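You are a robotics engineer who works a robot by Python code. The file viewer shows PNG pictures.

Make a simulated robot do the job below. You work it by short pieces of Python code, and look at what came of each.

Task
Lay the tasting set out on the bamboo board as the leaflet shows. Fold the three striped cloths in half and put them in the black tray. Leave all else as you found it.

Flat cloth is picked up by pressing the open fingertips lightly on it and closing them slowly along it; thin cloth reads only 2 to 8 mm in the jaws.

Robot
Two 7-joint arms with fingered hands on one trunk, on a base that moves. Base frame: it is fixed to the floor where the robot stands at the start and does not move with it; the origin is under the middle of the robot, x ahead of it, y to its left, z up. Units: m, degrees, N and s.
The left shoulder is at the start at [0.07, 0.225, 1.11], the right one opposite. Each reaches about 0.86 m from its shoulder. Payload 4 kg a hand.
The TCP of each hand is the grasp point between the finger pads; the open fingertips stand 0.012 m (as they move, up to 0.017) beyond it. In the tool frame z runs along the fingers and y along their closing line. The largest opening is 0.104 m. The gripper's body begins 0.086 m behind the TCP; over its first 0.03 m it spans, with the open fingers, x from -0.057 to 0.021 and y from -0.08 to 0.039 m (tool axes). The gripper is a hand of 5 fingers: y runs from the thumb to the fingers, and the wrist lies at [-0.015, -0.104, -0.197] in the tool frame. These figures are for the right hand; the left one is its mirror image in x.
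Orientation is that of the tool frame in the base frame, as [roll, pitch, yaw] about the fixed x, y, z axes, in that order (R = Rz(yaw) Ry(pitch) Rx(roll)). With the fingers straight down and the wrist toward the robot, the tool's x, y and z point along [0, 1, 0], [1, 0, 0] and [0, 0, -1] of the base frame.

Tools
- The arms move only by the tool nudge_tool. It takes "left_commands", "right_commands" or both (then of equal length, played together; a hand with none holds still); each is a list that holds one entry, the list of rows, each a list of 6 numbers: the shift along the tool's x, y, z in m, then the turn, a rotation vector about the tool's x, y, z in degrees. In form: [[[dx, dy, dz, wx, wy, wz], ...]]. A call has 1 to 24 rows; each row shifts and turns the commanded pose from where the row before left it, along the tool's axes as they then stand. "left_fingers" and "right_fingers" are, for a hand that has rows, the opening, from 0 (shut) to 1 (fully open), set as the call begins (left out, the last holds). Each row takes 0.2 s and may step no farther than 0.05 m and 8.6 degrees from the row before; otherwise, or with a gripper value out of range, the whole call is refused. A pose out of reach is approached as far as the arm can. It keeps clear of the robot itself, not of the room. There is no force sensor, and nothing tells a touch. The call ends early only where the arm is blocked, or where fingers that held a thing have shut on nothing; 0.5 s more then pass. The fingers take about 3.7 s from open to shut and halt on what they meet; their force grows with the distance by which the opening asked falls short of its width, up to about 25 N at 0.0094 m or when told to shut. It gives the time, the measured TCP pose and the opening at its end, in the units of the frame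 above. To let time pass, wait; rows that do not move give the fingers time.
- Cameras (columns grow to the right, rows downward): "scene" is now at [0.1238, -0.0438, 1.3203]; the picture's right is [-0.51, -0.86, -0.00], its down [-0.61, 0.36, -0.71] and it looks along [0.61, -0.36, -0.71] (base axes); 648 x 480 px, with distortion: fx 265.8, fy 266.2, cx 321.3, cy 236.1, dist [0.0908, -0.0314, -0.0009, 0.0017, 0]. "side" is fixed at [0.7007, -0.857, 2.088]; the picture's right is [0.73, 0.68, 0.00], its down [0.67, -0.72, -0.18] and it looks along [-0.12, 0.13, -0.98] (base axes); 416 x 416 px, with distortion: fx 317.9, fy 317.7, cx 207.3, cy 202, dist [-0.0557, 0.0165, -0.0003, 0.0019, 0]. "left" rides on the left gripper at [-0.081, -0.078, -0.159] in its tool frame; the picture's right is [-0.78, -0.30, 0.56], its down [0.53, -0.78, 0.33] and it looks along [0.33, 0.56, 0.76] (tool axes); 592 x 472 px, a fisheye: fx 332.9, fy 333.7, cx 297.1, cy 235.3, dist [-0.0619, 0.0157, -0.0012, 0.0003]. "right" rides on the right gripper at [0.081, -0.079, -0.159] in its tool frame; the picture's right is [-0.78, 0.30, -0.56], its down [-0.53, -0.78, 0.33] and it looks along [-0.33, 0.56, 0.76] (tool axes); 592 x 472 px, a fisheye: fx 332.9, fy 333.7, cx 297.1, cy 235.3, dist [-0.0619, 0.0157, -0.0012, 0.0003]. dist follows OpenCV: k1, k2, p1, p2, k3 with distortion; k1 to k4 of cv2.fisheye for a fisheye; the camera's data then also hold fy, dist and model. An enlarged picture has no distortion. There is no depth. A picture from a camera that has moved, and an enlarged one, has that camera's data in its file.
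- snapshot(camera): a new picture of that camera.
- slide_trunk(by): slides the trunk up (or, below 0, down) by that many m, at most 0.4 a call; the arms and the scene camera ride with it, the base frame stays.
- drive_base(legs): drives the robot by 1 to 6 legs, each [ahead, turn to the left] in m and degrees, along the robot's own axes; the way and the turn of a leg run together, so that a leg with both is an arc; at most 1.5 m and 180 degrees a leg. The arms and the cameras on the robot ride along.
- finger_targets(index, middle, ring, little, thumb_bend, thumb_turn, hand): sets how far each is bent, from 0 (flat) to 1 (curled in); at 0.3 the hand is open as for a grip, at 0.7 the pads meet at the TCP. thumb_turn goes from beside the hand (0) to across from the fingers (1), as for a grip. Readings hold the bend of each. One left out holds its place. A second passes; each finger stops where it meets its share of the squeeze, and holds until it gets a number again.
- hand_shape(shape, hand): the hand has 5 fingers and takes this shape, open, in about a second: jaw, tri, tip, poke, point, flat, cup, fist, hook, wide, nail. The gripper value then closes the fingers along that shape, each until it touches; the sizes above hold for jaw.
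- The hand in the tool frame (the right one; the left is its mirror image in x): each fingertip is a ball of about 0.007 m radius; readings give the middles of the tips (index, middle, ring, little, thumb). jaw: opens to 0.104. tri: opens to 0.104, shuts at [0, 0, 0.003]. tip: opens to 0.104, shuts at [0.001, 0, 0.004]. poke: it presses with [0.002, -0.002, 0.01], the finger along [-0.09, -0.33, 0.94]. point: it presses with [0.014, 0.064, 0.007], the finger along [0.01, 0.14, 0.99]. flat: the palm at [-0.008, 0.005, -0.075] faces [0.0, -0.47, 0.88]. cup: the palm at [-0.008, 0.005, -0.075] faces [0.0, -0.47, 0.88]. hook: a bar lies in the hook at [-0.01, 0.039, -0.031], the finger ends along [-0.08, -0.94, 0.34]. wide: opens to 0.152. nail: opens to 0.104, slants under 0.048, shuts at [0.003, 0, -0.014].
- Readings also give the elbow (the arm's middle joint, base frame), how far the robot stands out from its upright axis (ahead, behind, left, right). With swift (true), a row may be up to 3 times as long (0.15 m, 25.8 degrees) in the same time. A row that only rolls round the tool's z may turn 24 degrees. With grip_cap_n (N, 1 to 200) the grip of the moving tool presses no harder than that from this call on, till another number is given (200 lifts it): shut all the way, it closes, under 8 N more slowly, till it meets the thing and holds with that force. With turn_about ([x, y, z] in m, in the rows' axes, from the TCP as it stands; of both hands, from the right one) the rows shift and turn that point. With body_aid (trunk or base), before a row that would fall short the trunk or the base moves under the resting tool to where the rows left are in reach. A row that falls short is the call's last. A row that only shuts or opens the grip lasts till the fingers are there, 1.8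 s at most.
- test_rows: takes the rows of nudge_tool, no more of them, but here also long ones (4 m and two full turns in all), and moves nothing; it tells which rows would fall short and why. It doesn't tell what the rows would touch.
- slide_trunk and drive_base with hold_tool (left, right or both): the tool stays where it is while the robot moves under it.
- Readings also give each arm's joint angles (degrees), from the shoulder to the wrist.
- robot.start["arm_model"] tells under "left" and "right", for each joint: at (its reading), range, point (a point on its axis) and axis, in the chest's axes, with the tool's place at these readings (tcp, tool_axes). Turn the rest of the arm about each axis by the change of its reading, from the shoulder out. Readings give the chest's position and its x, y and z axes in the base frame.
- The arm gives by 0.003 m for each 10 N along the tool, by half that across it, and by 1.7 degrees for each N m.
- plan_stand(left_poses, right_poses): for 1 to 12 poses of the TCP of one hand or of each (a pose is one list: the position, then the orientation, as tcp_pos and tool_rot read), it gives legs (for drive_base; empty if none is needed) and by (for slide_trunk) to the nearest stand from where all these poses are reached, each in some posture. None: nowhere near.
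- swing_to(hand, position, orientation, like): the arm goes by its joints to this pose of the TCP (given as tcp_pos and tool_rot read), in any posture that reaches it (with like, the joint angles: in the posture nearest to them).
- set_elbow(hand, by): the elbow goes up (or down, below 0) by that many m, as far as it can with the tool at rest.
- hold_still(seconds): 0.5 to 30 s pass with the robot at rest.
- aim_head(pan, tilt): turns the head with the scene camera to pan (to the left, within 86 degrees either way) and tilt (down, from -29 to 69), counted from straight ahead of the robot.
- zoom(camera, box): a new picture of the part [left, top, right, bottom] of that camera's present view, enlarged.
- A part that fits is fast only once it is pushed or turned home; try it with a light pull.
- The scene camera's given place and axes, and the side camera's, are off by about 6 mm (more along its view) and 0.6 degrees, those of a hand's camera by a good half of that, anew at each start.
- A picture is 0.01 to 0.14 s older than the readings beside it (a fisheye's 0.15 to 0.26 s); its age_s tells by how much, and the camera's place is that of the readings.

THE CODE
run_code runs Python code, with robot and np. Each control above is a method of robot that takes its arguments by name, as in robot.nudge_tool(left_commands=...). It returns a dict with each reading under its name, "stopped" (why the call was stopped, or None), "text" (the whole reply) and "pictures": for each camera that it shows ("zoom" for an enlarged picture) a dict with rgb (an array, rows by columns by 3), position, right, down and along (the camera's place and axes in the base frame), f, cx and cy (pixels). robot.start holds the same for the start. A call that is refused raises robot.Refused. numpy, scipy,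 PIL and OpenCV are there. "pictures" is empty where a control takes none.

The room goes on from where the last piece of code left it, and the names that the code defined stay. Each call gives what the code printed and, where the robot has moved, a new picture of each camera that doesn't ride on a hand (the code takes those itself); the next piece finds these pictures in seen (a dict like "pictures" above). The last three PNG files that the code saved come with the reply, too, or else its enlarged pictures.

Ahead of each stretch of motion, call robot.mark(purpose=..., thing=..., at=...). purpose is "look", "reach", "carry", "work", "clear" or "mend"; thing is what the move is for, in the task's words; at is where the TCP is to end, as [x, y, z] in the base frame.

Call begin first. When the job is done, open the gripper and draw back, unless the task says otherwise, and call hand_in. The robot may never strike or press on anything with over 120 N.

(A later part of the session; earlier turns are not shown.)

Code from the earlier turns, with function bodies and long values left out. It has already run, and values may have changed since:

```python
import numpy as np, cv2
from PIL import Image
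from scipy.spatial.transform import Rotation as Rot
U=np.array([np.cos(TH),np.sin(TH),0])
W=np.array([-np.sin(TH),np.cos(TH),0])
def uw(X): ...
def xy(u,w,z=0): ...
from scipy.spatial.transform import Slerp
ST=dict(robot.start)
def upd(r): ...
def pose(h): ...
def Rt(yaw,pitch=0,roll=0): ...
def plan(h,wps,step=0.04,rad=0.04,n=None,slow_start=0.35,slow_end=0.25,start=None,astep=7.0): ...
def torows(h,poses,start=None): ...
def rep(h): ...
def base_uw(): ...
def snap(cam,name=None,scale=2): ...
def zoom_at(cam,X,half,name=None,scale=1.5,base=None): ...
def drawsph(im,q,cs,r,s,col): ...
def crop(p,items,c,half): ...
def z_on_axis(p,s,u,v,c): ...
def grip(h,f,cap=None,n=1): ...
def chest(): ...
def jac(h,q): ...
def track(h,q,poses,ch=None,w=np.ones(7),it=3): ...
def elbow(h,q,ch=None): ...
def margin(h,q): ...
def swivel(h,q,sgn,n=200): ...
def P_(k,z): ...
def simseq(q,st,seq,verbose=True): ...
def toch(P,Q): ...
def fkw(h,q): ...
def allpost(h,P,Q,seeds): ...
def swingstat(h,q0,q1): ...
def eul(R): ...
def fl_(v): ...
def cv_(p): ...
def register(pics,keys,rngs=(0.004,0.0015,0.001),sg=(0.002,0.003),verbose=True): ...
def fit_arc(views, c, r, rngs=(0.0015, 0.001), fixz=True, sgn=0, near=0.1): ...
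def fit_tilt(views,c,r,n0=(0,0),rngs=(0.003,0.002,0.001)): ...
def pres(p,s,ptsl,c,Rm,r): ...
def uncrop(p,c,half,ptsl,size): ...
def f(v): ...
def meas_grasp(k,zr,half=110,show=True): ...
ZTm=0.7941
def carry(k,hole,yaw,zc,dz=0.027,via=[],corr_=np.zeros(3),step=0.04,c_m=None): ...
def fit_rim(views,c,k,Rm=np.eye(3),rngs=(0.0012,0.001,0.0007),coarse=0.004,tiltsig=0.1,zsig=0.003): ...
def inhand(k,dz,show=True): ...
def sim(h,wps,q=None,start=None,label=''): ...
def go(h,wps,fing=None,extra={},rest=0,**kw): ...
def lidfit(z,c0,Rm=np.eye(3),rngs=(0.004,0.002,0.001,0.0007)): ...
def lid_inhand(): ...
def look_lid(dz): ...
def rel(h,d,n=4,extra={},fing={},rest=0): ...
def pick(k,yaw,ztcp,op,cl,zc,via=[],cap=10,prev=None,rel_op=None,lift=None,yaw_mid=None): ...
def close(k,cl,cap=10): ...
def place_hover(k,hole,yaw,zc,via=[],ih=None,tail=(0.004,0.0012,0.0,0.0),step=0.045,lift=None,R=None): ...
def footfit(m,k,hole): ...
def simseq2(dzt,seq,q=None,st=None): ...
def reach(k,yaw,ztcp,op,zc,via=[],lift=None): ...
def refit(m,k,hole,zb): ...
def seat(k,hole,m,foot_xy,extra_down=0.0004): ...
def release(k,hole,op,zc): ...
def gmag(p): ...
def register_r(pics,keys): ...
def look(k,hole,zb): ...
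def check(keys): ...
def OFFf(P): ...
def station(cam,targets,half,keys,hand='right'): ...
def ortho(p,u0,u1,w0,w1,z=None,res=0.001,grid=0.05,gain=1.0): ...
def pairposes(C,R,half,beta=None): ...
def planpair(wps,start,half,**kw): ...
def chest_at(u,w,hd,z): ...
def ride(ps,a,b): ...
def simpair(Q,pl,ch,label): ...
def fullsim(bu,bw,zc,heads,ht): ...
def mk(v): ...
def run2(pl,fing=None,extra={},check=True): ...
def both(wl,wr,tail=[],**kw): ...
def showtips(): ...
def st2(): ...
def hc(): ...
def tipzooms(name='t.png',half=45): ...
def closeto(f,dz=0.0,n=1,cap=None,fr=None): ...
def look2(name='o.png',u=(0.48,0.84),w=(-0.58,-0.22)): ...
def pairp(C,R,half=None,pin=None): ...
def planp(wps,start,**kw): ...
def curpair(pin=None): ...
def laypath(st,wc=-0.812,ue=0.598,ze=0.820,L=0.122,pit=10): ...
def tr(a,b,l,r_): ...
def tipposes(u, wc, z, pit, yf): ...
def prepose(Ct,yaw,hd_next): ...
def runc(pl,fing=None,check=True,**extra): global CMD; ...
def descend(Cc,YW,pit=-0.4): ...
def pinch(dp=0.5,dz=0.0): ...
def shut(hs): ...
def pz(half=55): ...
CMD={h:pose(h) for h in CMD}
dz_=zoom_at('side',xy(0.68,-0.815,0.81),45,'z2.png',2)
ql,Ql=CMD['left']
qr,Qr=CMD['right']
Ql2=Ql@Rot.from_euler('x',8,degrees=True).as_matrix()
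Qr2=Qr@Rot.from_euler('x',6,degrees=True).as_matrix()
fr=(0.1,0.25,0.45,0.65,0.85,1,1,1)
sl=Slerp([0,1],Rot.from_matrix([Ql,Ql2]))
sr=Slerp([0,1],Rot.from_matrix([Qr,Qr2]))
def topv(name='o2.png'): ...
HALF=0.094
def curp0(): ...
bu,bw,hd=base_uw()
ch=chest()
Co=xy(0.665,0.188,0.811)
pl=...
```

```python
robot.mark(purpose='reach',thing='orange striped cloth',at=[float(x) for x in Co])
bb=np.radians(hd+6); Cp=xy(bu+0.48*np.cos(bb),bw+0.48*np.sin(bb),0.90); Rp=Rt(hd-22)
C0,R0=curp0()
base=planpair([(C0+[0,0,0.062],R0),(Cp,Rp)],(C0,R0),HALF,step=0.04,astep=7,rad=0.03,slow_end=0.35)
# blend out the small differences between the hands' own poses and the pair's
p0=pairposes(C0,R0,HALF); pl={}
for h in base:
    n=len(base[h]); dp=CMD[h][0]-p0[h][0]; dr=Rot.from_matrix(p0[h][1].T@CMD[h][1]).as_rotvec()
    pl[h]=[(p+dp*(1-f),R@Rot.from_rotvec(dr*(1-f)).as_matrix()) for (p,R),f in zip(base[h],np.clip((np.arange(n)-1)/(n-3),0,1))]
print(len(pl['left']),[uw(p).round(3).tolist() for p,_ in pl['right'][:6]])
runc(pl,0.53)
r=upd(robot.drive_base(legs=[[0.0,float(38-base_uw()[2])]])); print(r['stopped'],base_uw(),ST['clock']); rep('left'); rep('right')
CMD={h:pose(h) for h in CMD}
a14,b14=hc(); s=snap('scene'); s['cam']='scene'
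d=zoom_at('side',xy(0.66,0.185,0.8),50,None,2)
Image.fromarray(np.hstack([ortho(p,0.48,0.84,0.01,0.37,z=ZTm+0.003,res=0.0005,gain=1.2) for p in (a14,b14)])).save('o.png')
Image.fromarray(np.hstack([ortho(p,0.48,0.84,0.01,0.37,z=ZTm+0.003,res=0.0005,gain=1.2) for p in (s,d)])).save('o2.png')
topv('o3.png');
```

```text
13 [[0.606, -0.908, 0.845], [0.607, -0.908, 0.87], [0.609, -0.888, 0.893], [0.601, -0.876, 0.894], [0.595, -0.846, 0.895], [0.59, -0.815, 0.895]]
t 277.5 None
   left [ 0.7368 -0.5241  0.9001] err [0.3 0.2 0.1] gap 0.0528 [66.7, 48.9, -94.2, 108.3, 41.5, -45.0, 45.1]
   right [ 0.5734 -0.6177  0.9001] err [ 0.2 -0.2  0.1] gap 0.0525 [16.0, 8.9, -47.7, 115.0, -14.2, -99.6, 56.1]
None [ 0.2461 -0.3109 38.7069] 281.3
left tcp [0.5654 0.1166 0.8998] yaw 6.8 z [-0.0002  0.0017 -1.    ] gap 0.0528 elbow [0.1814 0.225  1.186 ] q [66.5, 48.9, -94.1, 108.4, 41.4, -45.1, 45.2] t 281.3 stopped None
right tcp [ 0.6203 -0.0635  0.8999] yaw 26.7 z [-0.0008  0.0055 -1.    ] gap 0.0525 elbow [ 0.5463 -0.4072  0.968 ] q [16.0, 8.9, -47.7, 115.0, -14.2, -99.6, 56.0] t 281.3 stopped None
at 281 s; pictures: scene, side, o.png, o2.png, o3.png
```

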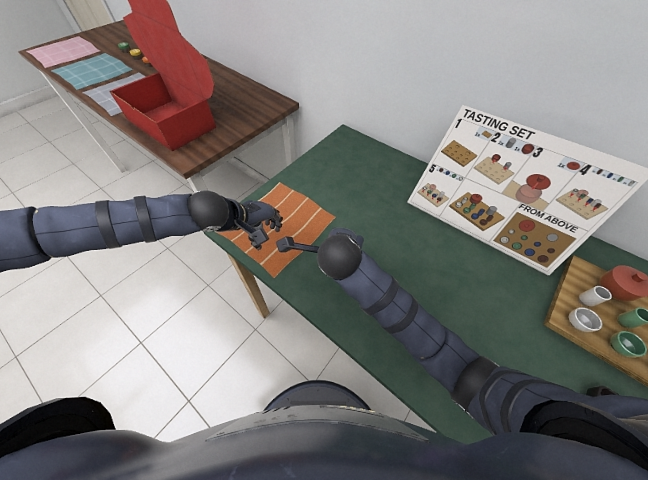

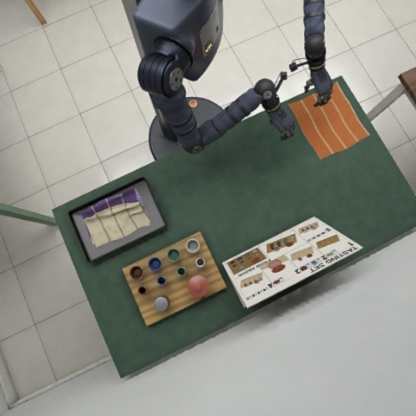

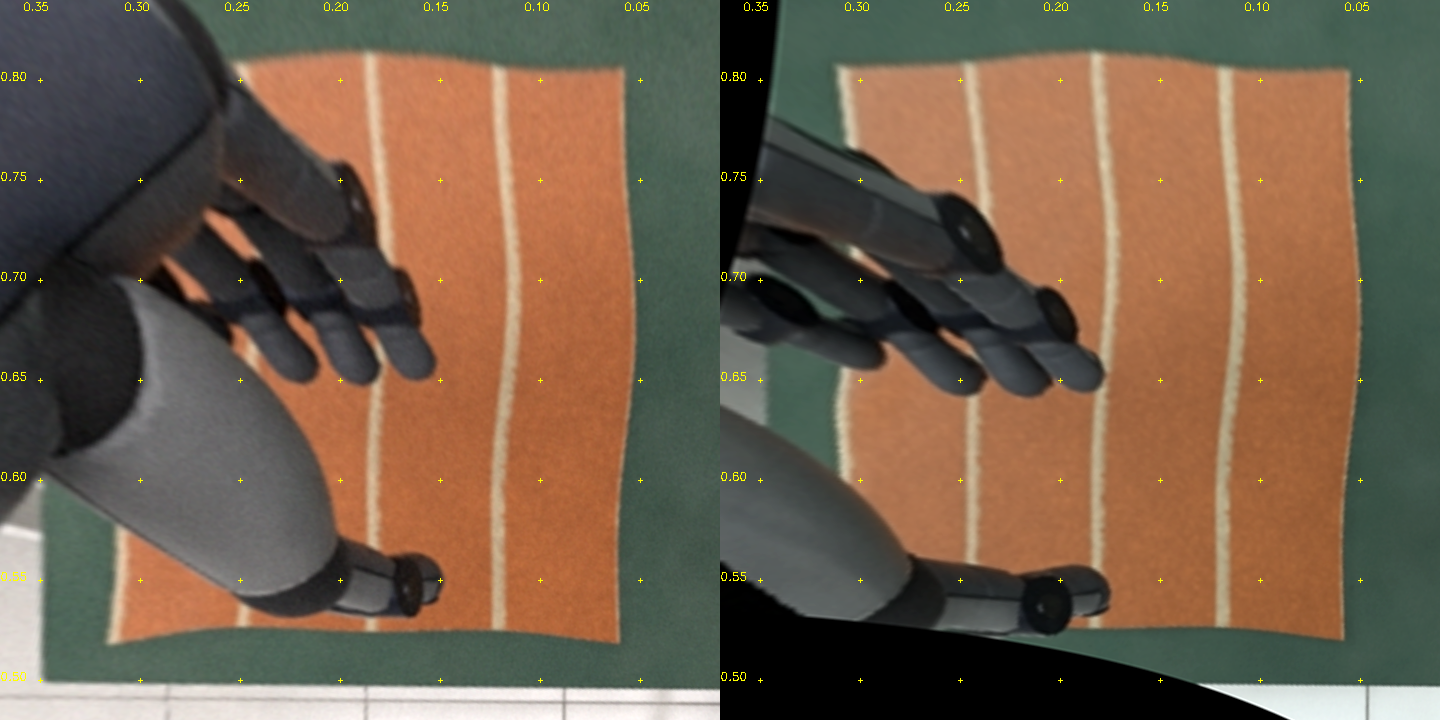

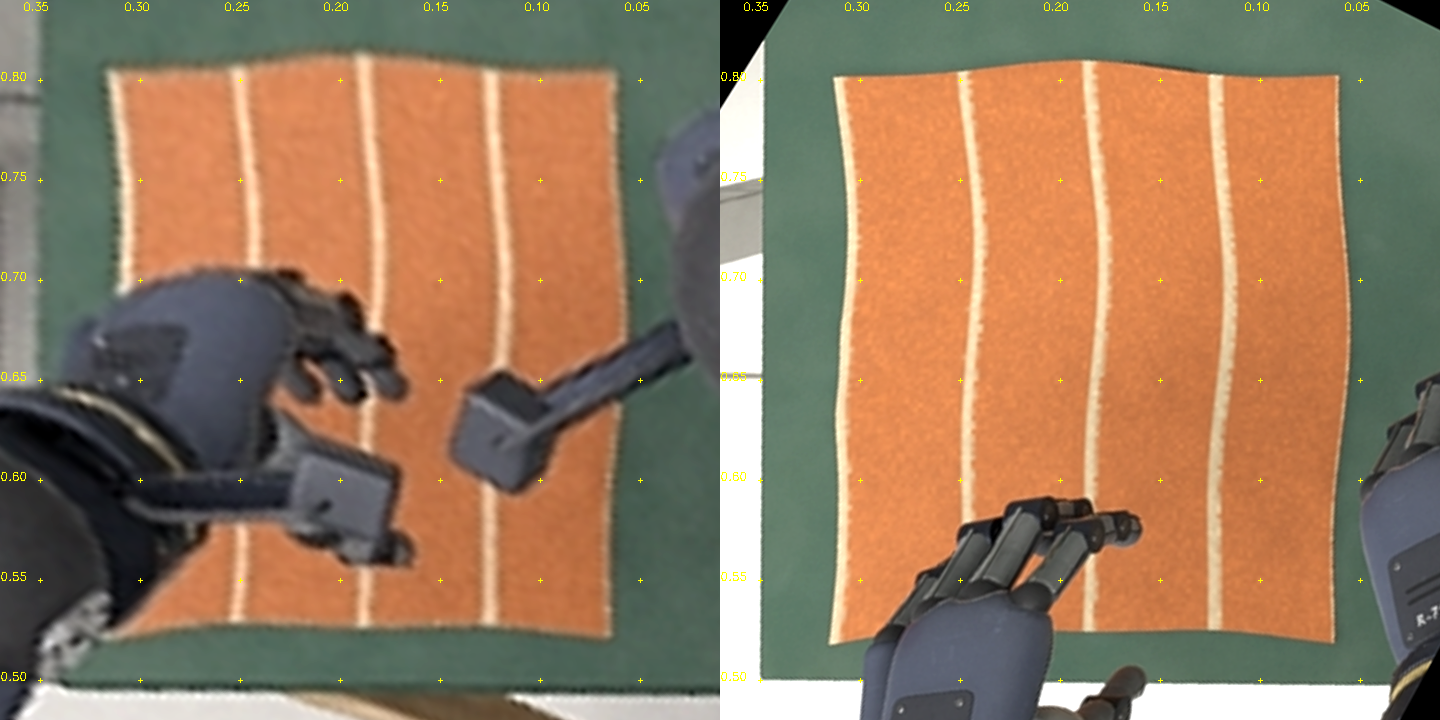

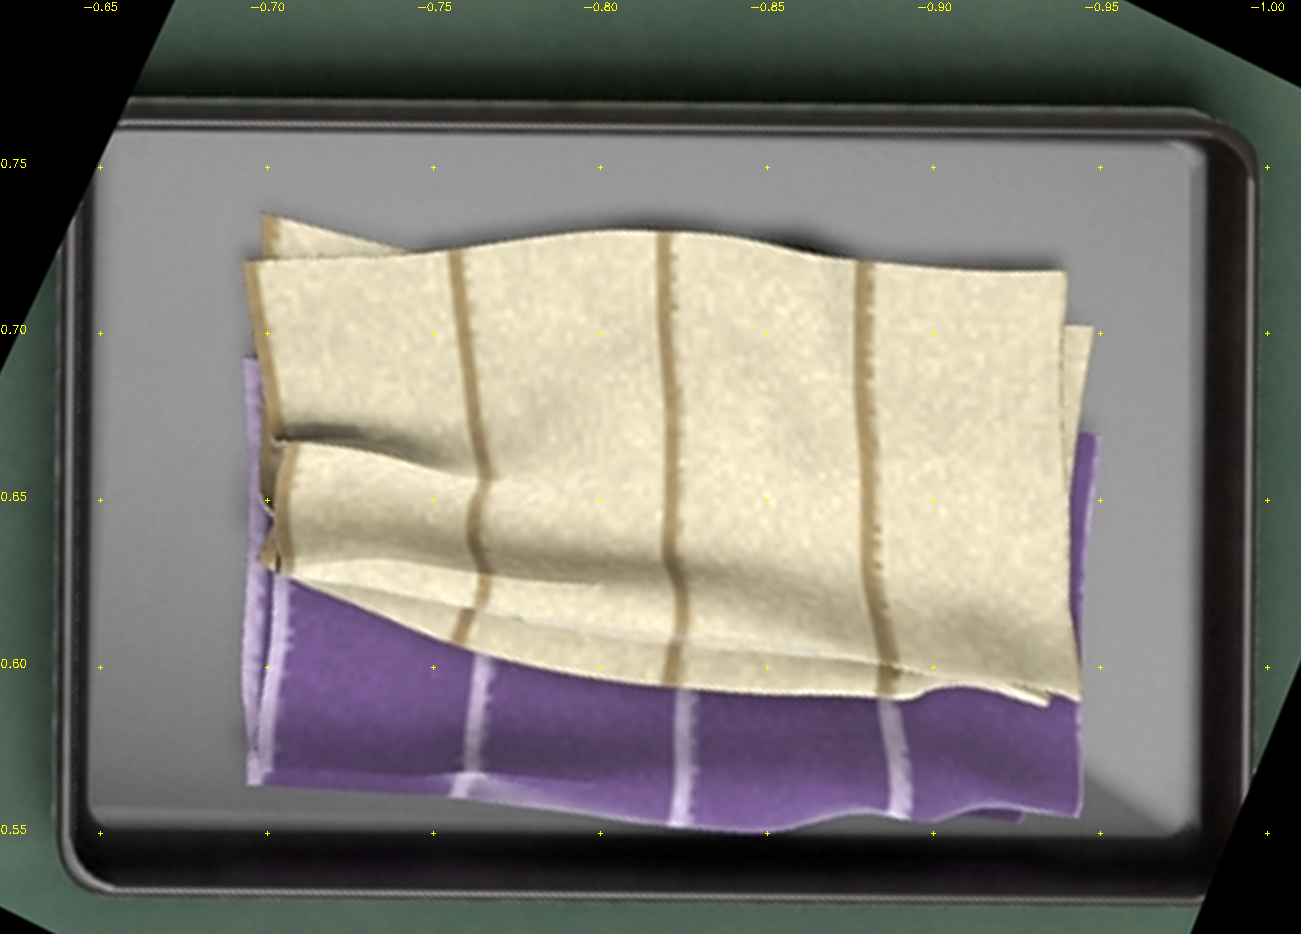

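```python
Co=xy(0.6635,0.185,0.8105)
robot.mark(purpose='reach',thing='orange striped cloth',at=[float(x) for x in Co])
C0,R0=curp0(); Ro=Rt(0,-0.7)
b=plan('right',[(Co+[0,0,0.045]-W*0.012,Ro),(Co+[0,0,0.012],Ro)],start=(C0,R0),step=0.032,astep=6,rad=0.03,slow_end=0.4)
b+=[(Co+[0,0,z],Ro) for z in (0.006,0.002,0,0)]
hs=np.r_[np.linspace(0.094,0.099,6),np.full(len(b)-6,0.099)]
ps_=[pairposes(c,R,hf) for (c,R),hf in zip(b,hs)]
pl={h:[a[h] for a in ps_] for h in ('left','right')}
Q={h:np.array(ST[h+'_joint angles']) for h in pl}; simpair(Q,pl,chest(),'down'); print(len(b))
runc(pl); st2()
a15,b15=look2(u=(0.48,0.84),w=(0.01,0.37))
```

```text
down l err 0.0003 [ 63.  18. -83.  24. 116. -43. -63.] el [0.34 0.15 1.14] margin j4 22
down r err 0.0000 [ 33. -14. -45.  58. -21. -81.  76.] el [ 0.53 -0.26  1.02] margin j2 9
13
t 284.4 None
   left [0.6645 0.2834 0.8125] err [ 1.  -0.6  2. ] gap 0.0543 [62.6, 18.3, -80.6, 25.3, 113.2, -43.1, -62.1]
   right [0.6636 0.0853 0.8118] err [ 0.1 -0.7  1.3] gap 0.0552 [43.2, -7.4, -66.0, 58.2, -0.5, -84.3, 89.1]
left dz mm 2.0 rot [-0.49  0.22 -0.11] gap 0.0543 tipz [0.8075 0.8086 0.8123 0.8102] y [ 0.0343  0.0338  0.035  -0.0344] z [0.0049 0.0038 0.0001 0.0024]
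right dz mm 1.3 rot [-0.19 -0.22  0.19] gap 0.0552 tipz [0.807  0.8075 0.8116 0.8092] y [ 0.0345  0.034   0.0352 -0.0352] z [ 0.0045  0.004  -0.0001  0.0029]
at 284 s; pictures: scene, side, o.png, h.png
```

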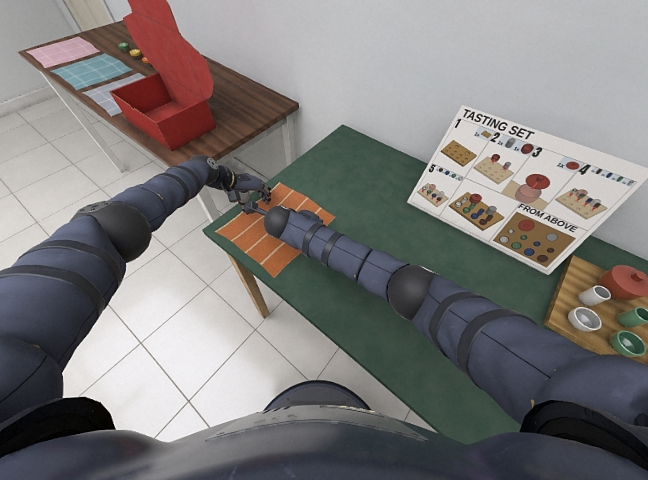

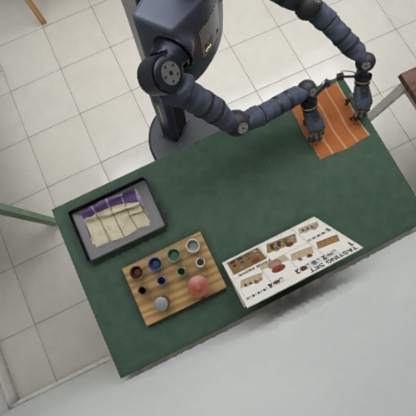

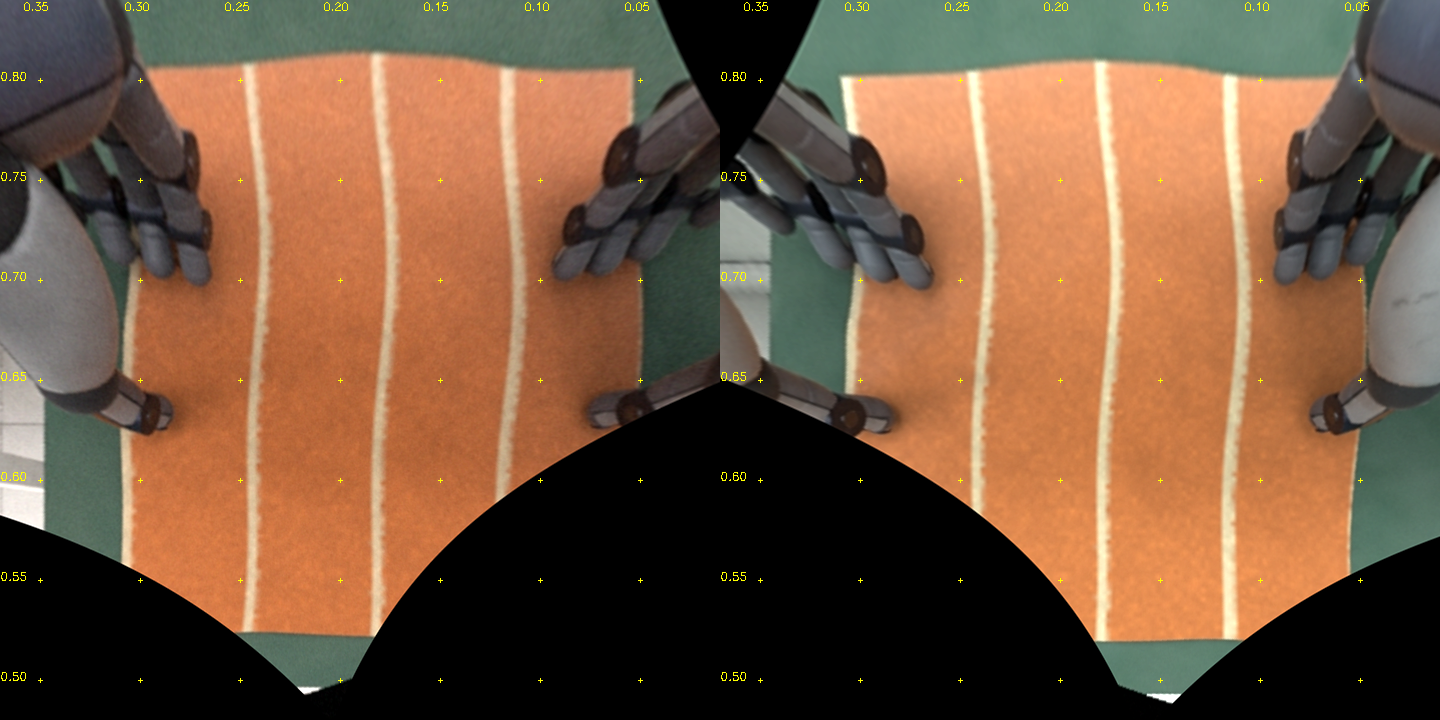

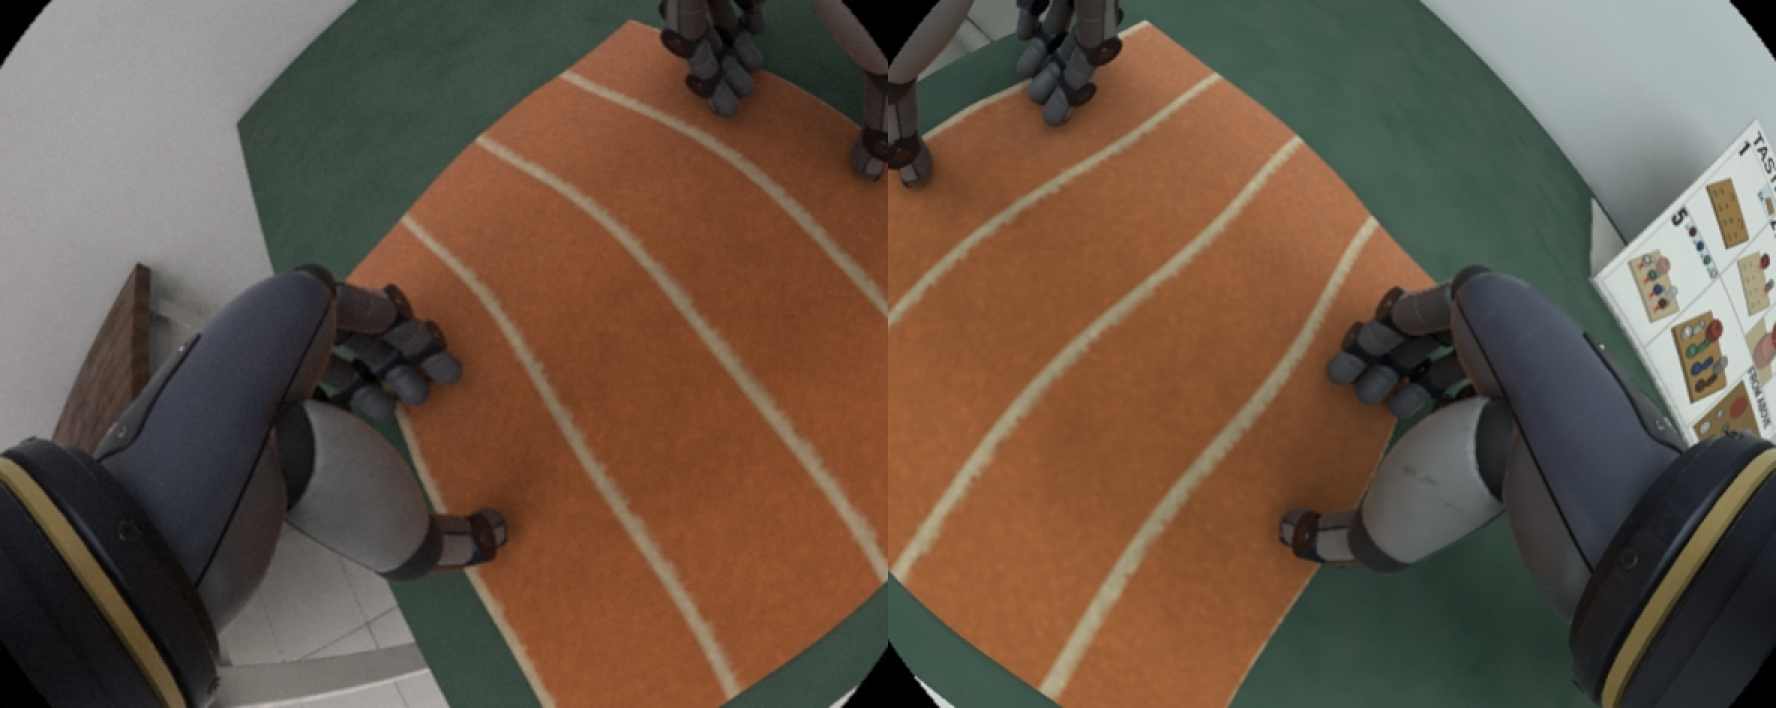

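```python
robot.mark(purpose='reach',thing='orange striped cloth',at=[float(x) for x in Co-U*0.024])
pl={}
for h,sg,pit,dz in (('left',1,0.25,0.0),('right',-1,0.05,-0.0006)):
    q,Q=CMD[h]; pl[h]=[]
    for i,f in enumerate((0.18,0.36,0.54,0.72,0.88,1.0,1.0)):
        g=min(1,(i+1)/3)
        pl[h].append((q-U*0.019*f-W*sg*0.004*f+np.array([0,0,dz*g]),Rt(-sg*10,-0.7+(pit+0.7)*g)))
runc(pl,0.2,check=False); st2()
a15,b15=look2(u=(0.48,0.84),w=(0.01,0.37)); pz(60)
```

```text
t 286.3 stopped in row 6 (left hand): the held thing left the tool; the commanded pose is now the measured one
   left [0.6463 0.2804 0.813 ] err [1.8 0.4 2.5] gap 0.0204 [61.4, 25.3, -82.4, 37.5, 111.3, -39.8, -56.5]
   right [0.6466 0.0895 0.8111] err [ 2.1 -0.5  1.2] gap 0.0126 [47.5, -7.1, -76.3, 58.4, 7.4, -85.0, 96.4]
left dz mm 0.0 rot [0. 0. 0.] gap 0.0204 tipz [0.809  0.8095 0.8135 0.8097] y [ 0.0198  0.0171  0.0176 -0.0192] z [ 0.0042  0.0036 -0.0003  0.0031]
right dz mm 0.0 rot [0. 0. 0.] gap 0.0126 tipz [0.8084 0.808  0.8101 0.8096] y [ 0.0098  0.0135  0.0079 -0.0119] z [0.0027 0.0031 0.0009 0.0015]
at 286 s; pictures: scene, side, o.png, h.png, t.png
```

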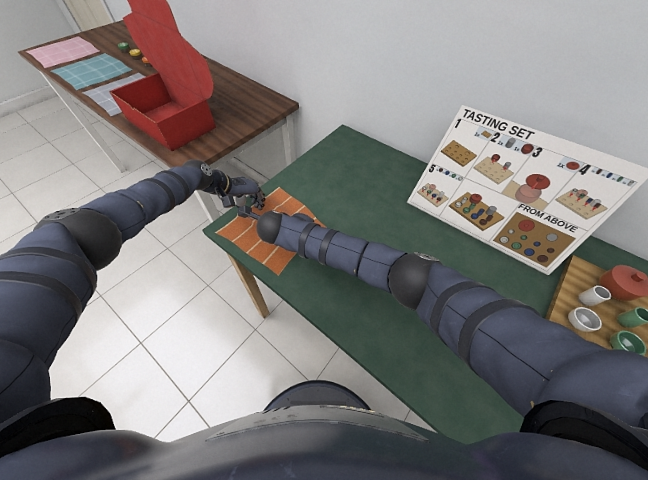

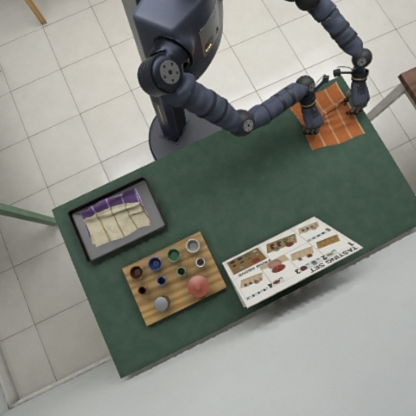

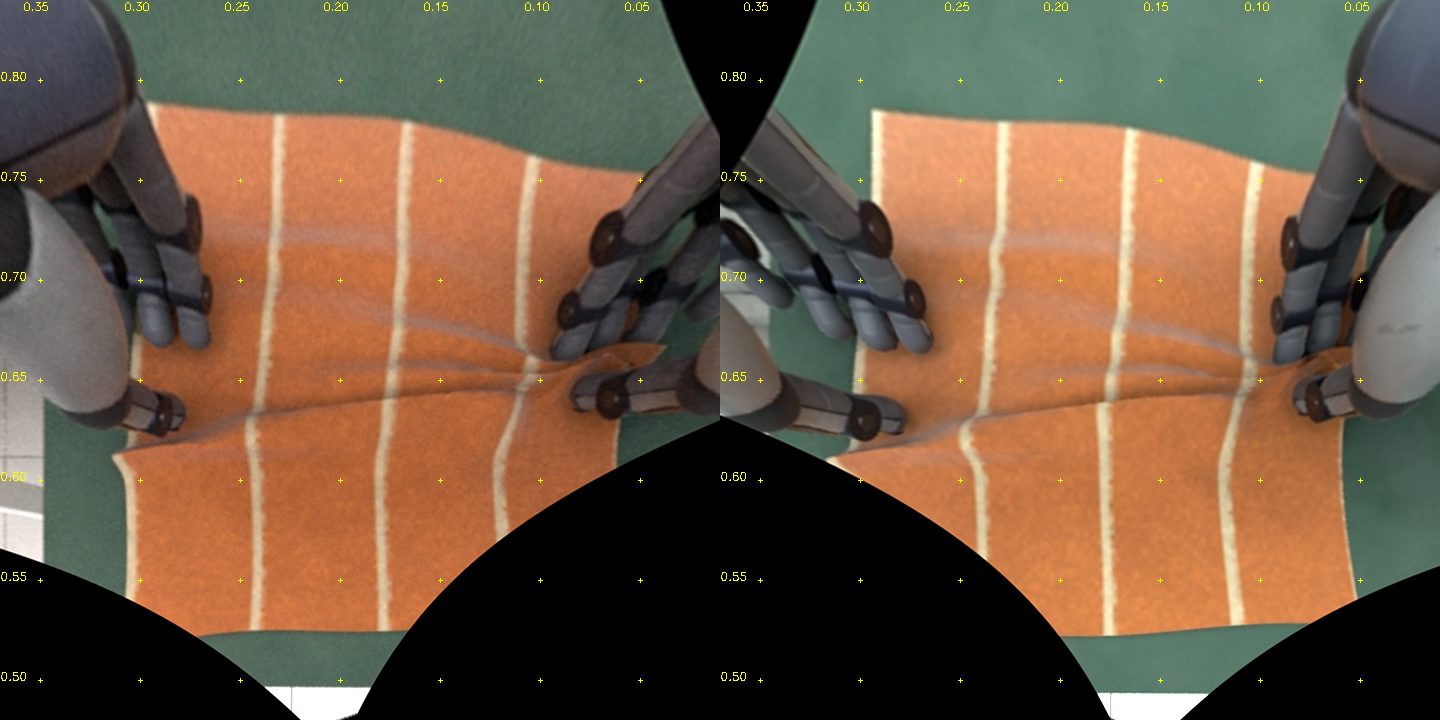

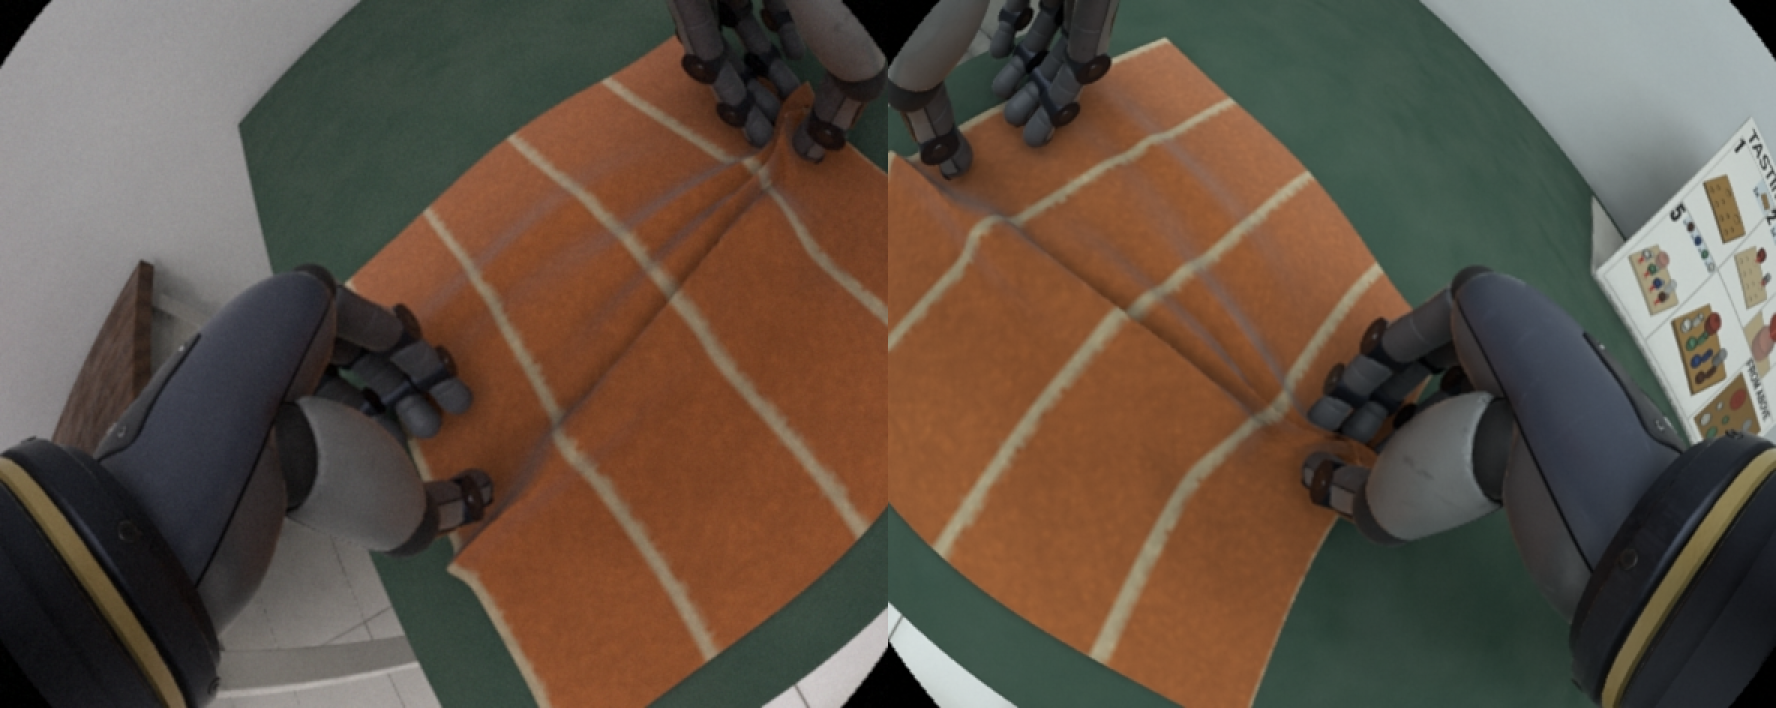

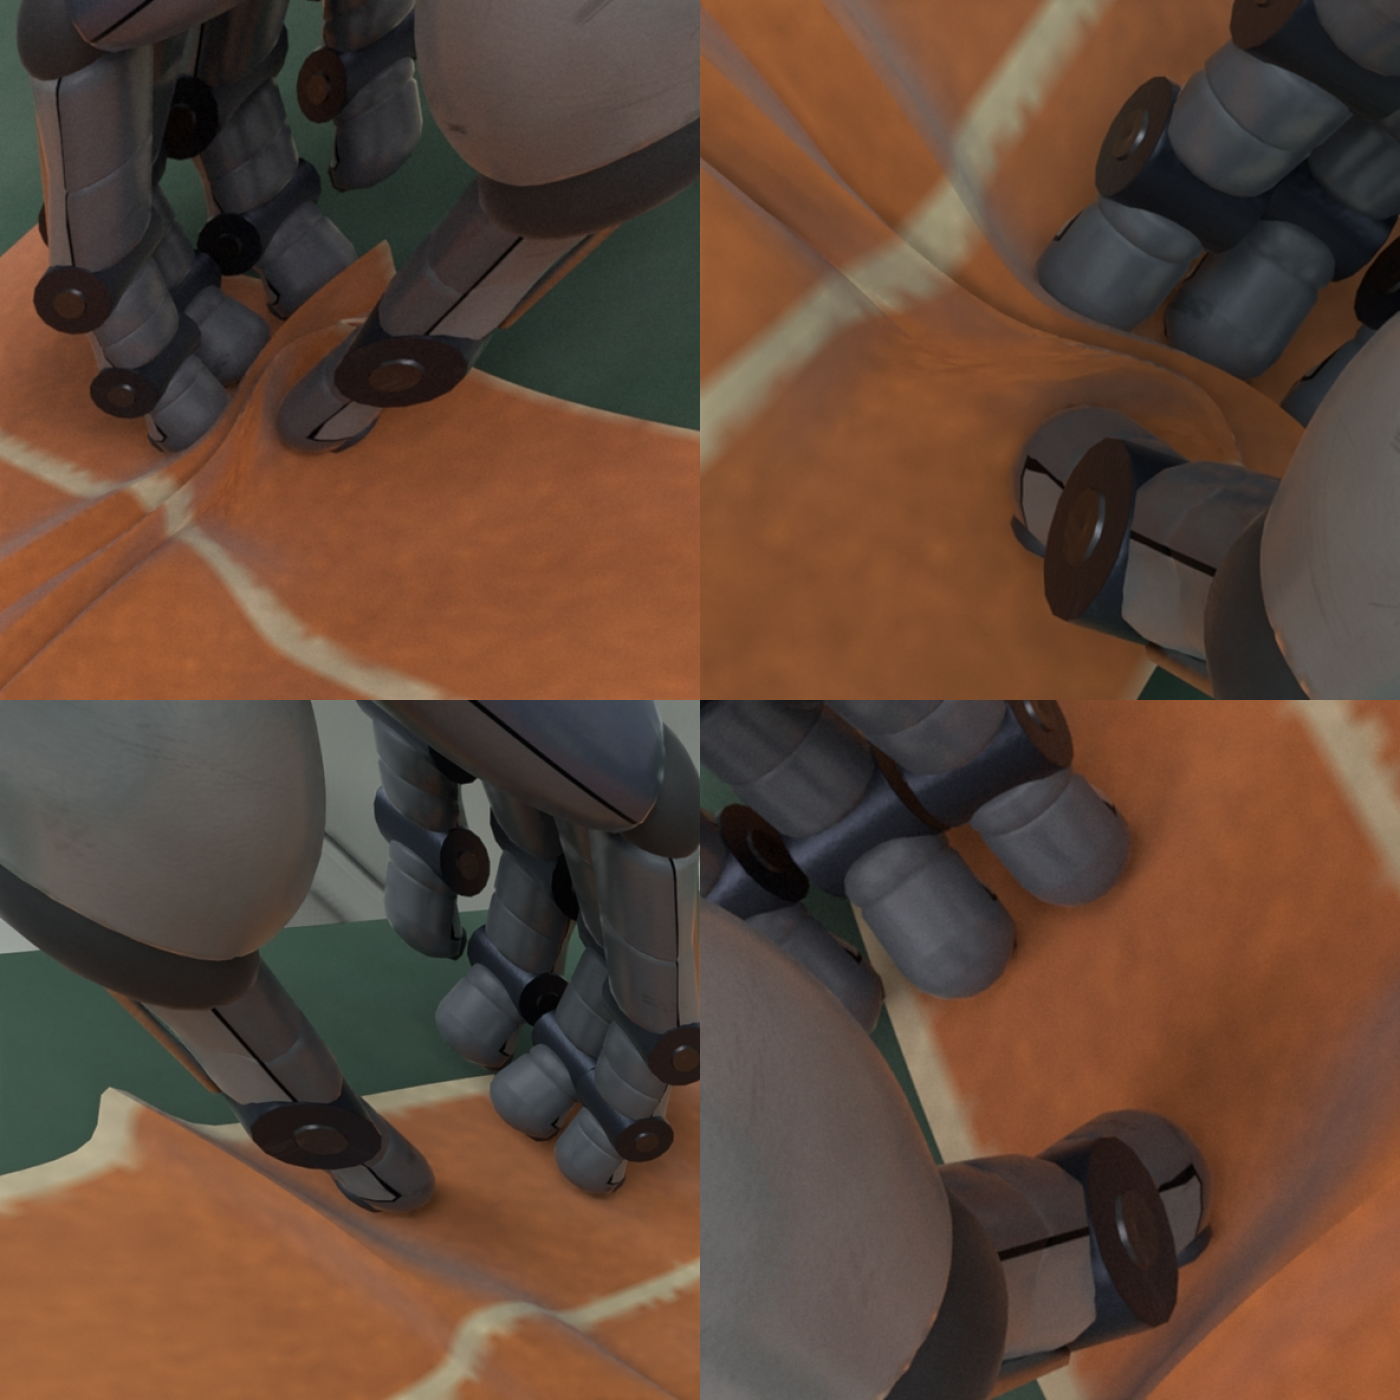

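```python
ql,Ql=CMD['left']; qr,Qr=CMD['right']; print(uw(ql),uw(qr),uw(Ql[:,2]),uw(Qr[:,2]))
q=xy(0.648,0.2815,0.8098); Q=Rt(-10,0.7)
robot.mark(purpose='mend',thing='orange striped cloth',at=[float(x) for x in q])
pl={'left':[(np.r_[ql[:2]+g*(q-ql)[:2],q[2]+z],Q) for g,z in ((0.2,0.007),(0.5,0.008),(0.8,0.008),(1,0.007),(1,0.004),(1,0.0015),(1,0),(1,0))],
    'right':[(qr-U*0.003*f+[0,0,-0.0015*min(1,2*f)],Rt(10,0.3+3*f)) for f in (0.3,0.6,0.85,1,1,1,1,1)]}
kw={h+'_commands':[torows(h,pl[h],start=CMD[h])] for h in pl}
r=upd(robot.nudge_tool(**kw,left_fingers=0.44,right_fingers=0.0,grip_cap_n=25)); print(r['stopped'],ST['clock'])
CMD={h:(pl[h][-1] if r['stopped'] is None else pose(h)) for h in pl}; st2()
a15,b15=look2(u=(0.48,0.84),w=(0.01,0.37)); pz(60)
```

```text
[0.6463 0.2804 0.813 ] [0.6466 0.0895 0.8111] [ 0.0086 -0.0015 -1.    ] [ 0.0011  0.0037 -1.    ]
None 288.5
left dz mm 2.8 rot [ 0.4   0.1  -0.11] gap 0.0462 tipz [0.8078 0.8088 0.813  0.8092] y [ 0.0298  0.0305  0.0301 -0.0314] z [ 0.0049  0.004  -0.0002  0.0032]
right dz mm 1.3 rot [-0.1   0.08  0.3 ] gap 0.0036 tipz [0.8075 0.8083 0.8109 0.8097] y [ 0.0069  0.009   0.0042 -0.0046] z [0.0038 0.0031 0.0002 0.0009]
at 289 s; pictures: scene, side, o.png, h.png, t.png
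```

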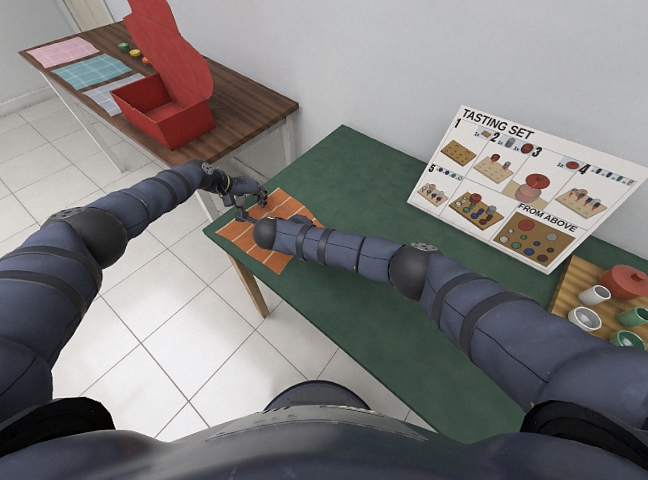

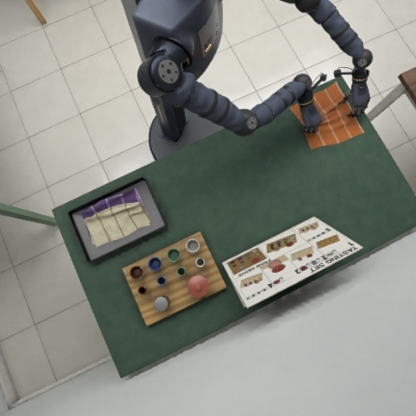

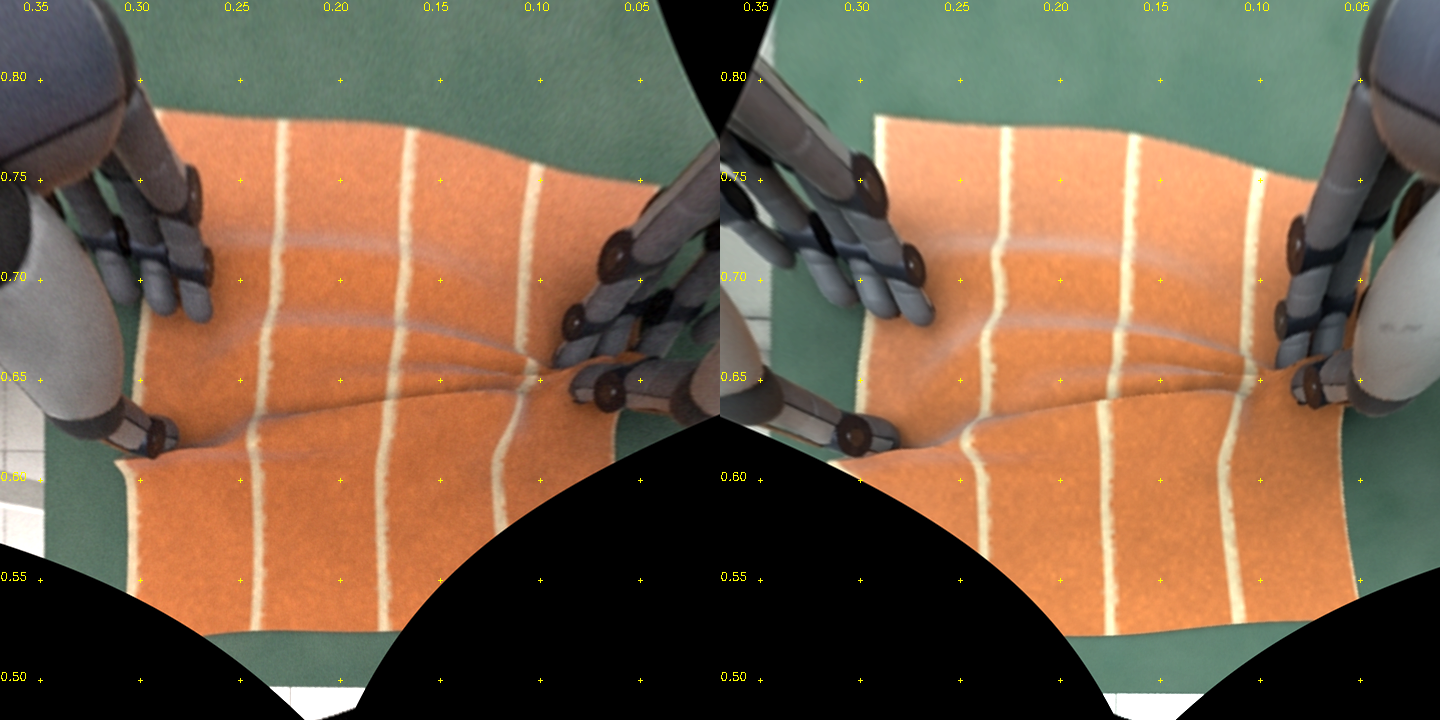

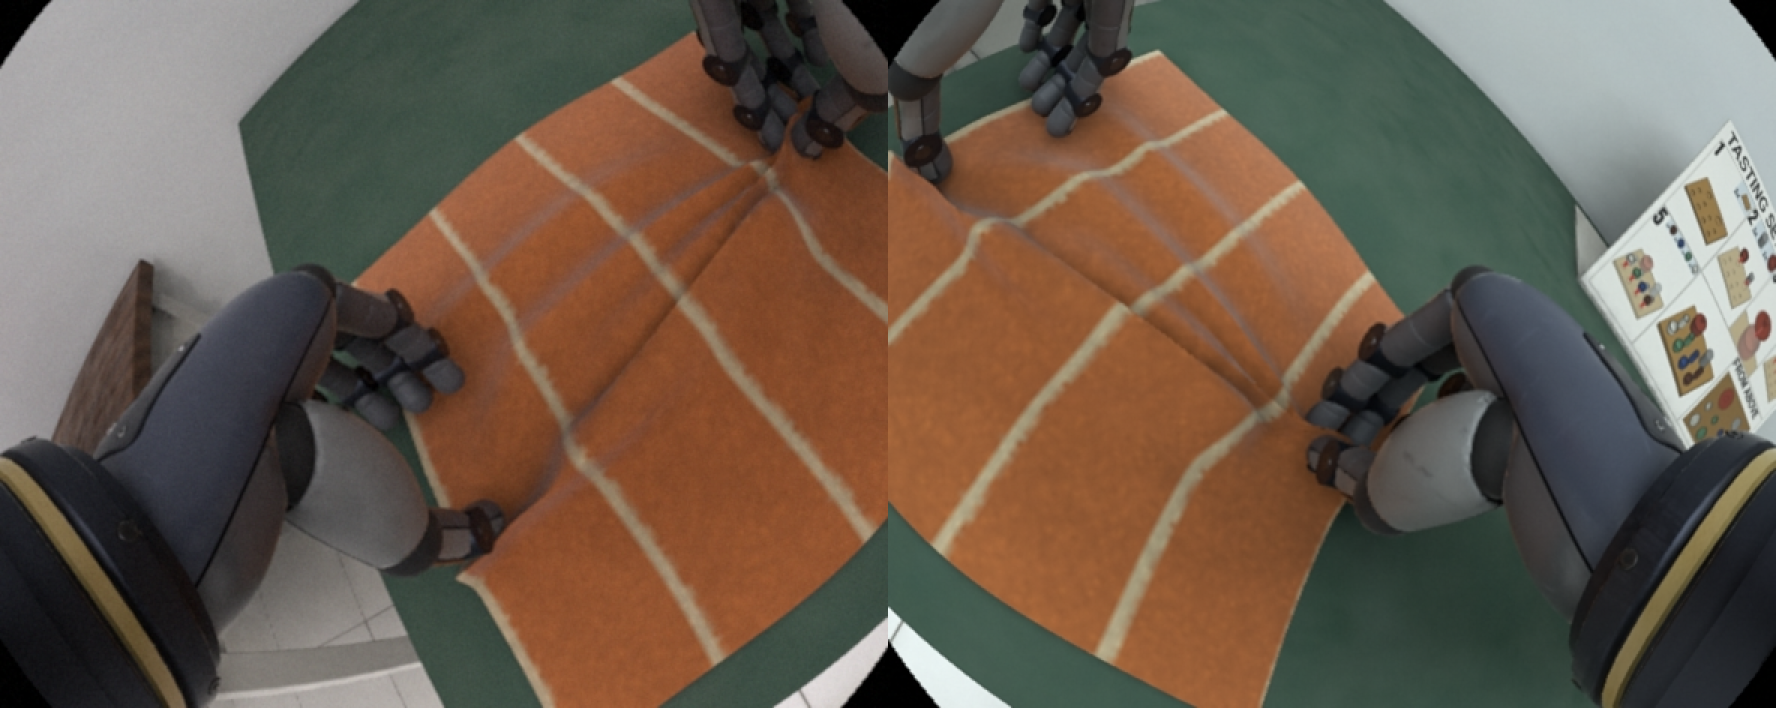

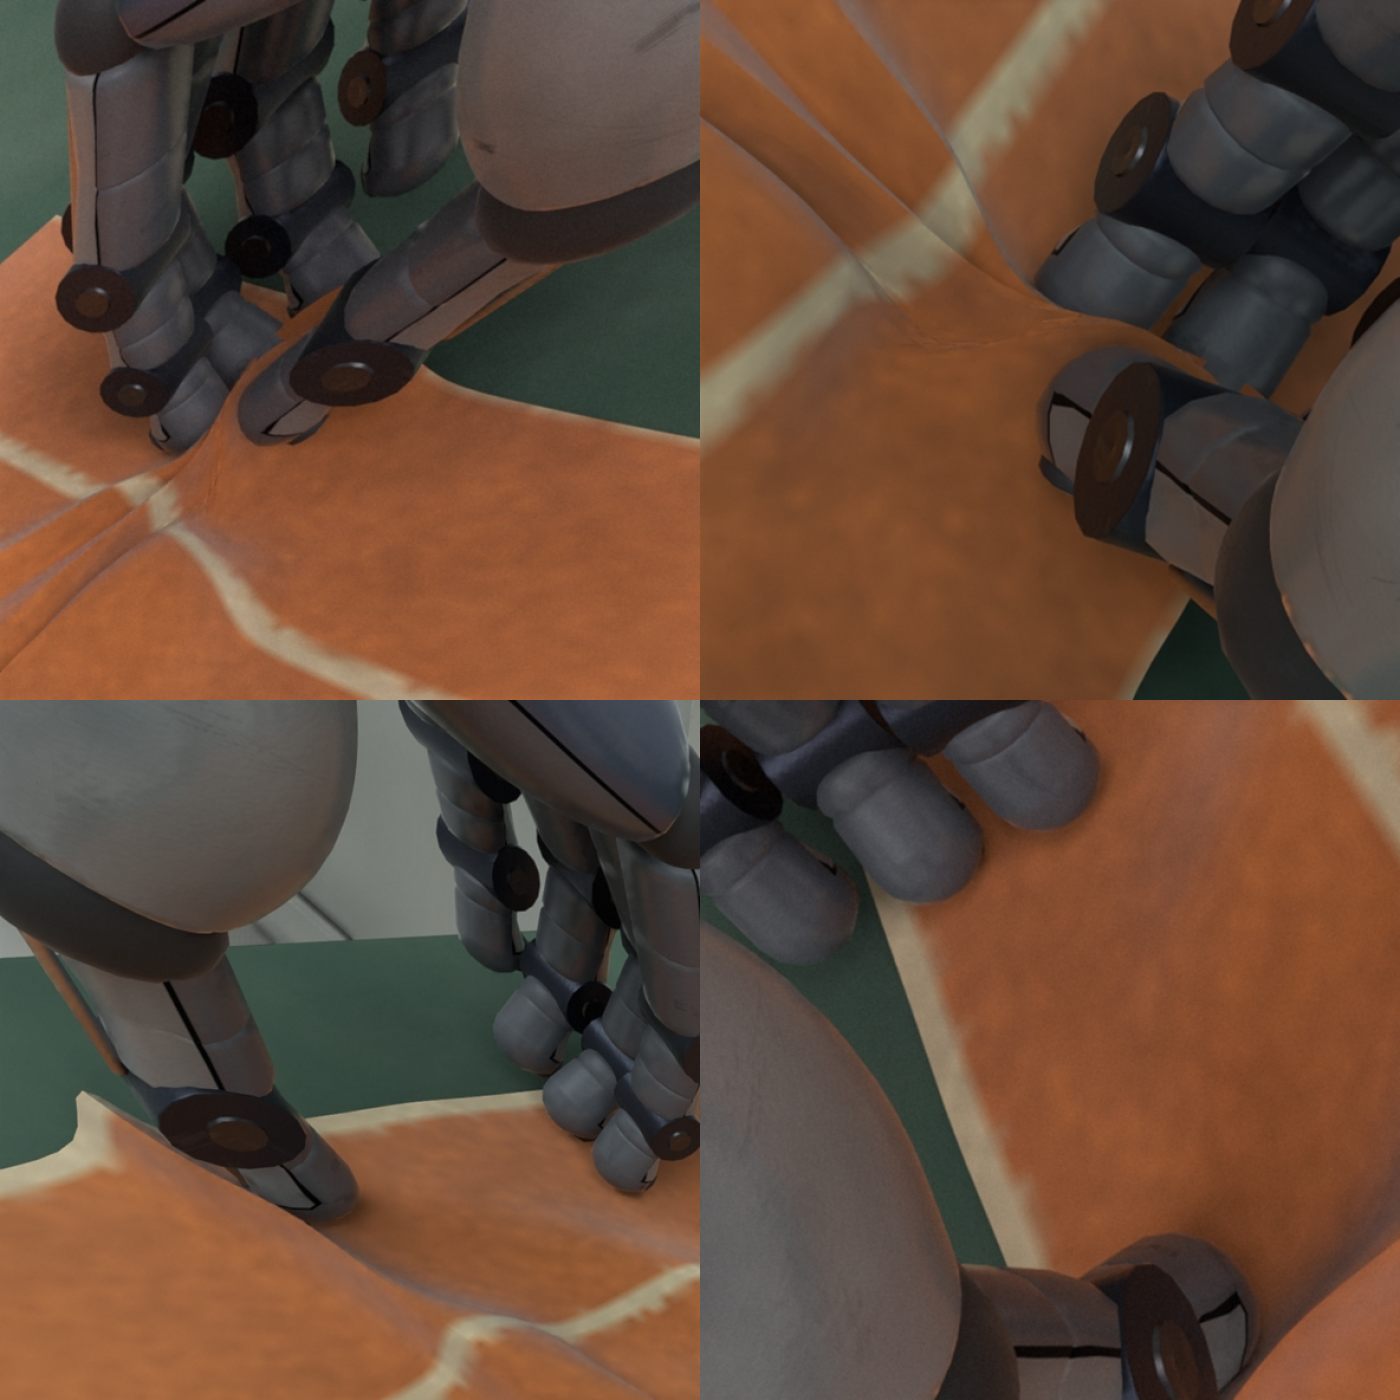

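```python
q,Q=CMD['left']
runc({'left':[(q-U*d,Rt(-10,p_)) for d,p_ in ((0.002,0.4),(0.005,0.45),(0.008,0.6),(0.0105,0.8),(0.012,1.0),(0.012,1.0))]},0.2,check=False); st2()
a15,b15=look2(u=(0.48,0.84),w=(0.01,0.37)); pz(60)
```

```text
t 290.2 None
   left [0.638  0.2814 0.8116] err [ 2.  -0.1  1.8] gap 0.0135 [60.5, 27.5, -81.7, 40.5, 110.9, -38.7, -56.2]
left dz mm 1.8 rot [-0.3  0.2 -0.2] gap 0.0135 tipz [0.8092 0.809  0.812  0.8104] y [ 0.009   0.0105  0.0063 -0.011 ] z [ 0.0026  0.0029 -0.0002  0.0009]
right dz mm 1.8 rot [-0.    0.19  0.1 ] gap 0.0009 tipz [0.8065 0.8075 0.8114 0.8103] y [ 0.0087  0.009   0.002  -0.003 ] z [0.0054 0.0044 0.     0.0009]
at 290 s; pictures: scene, side, o.png, h.png, t.png
```

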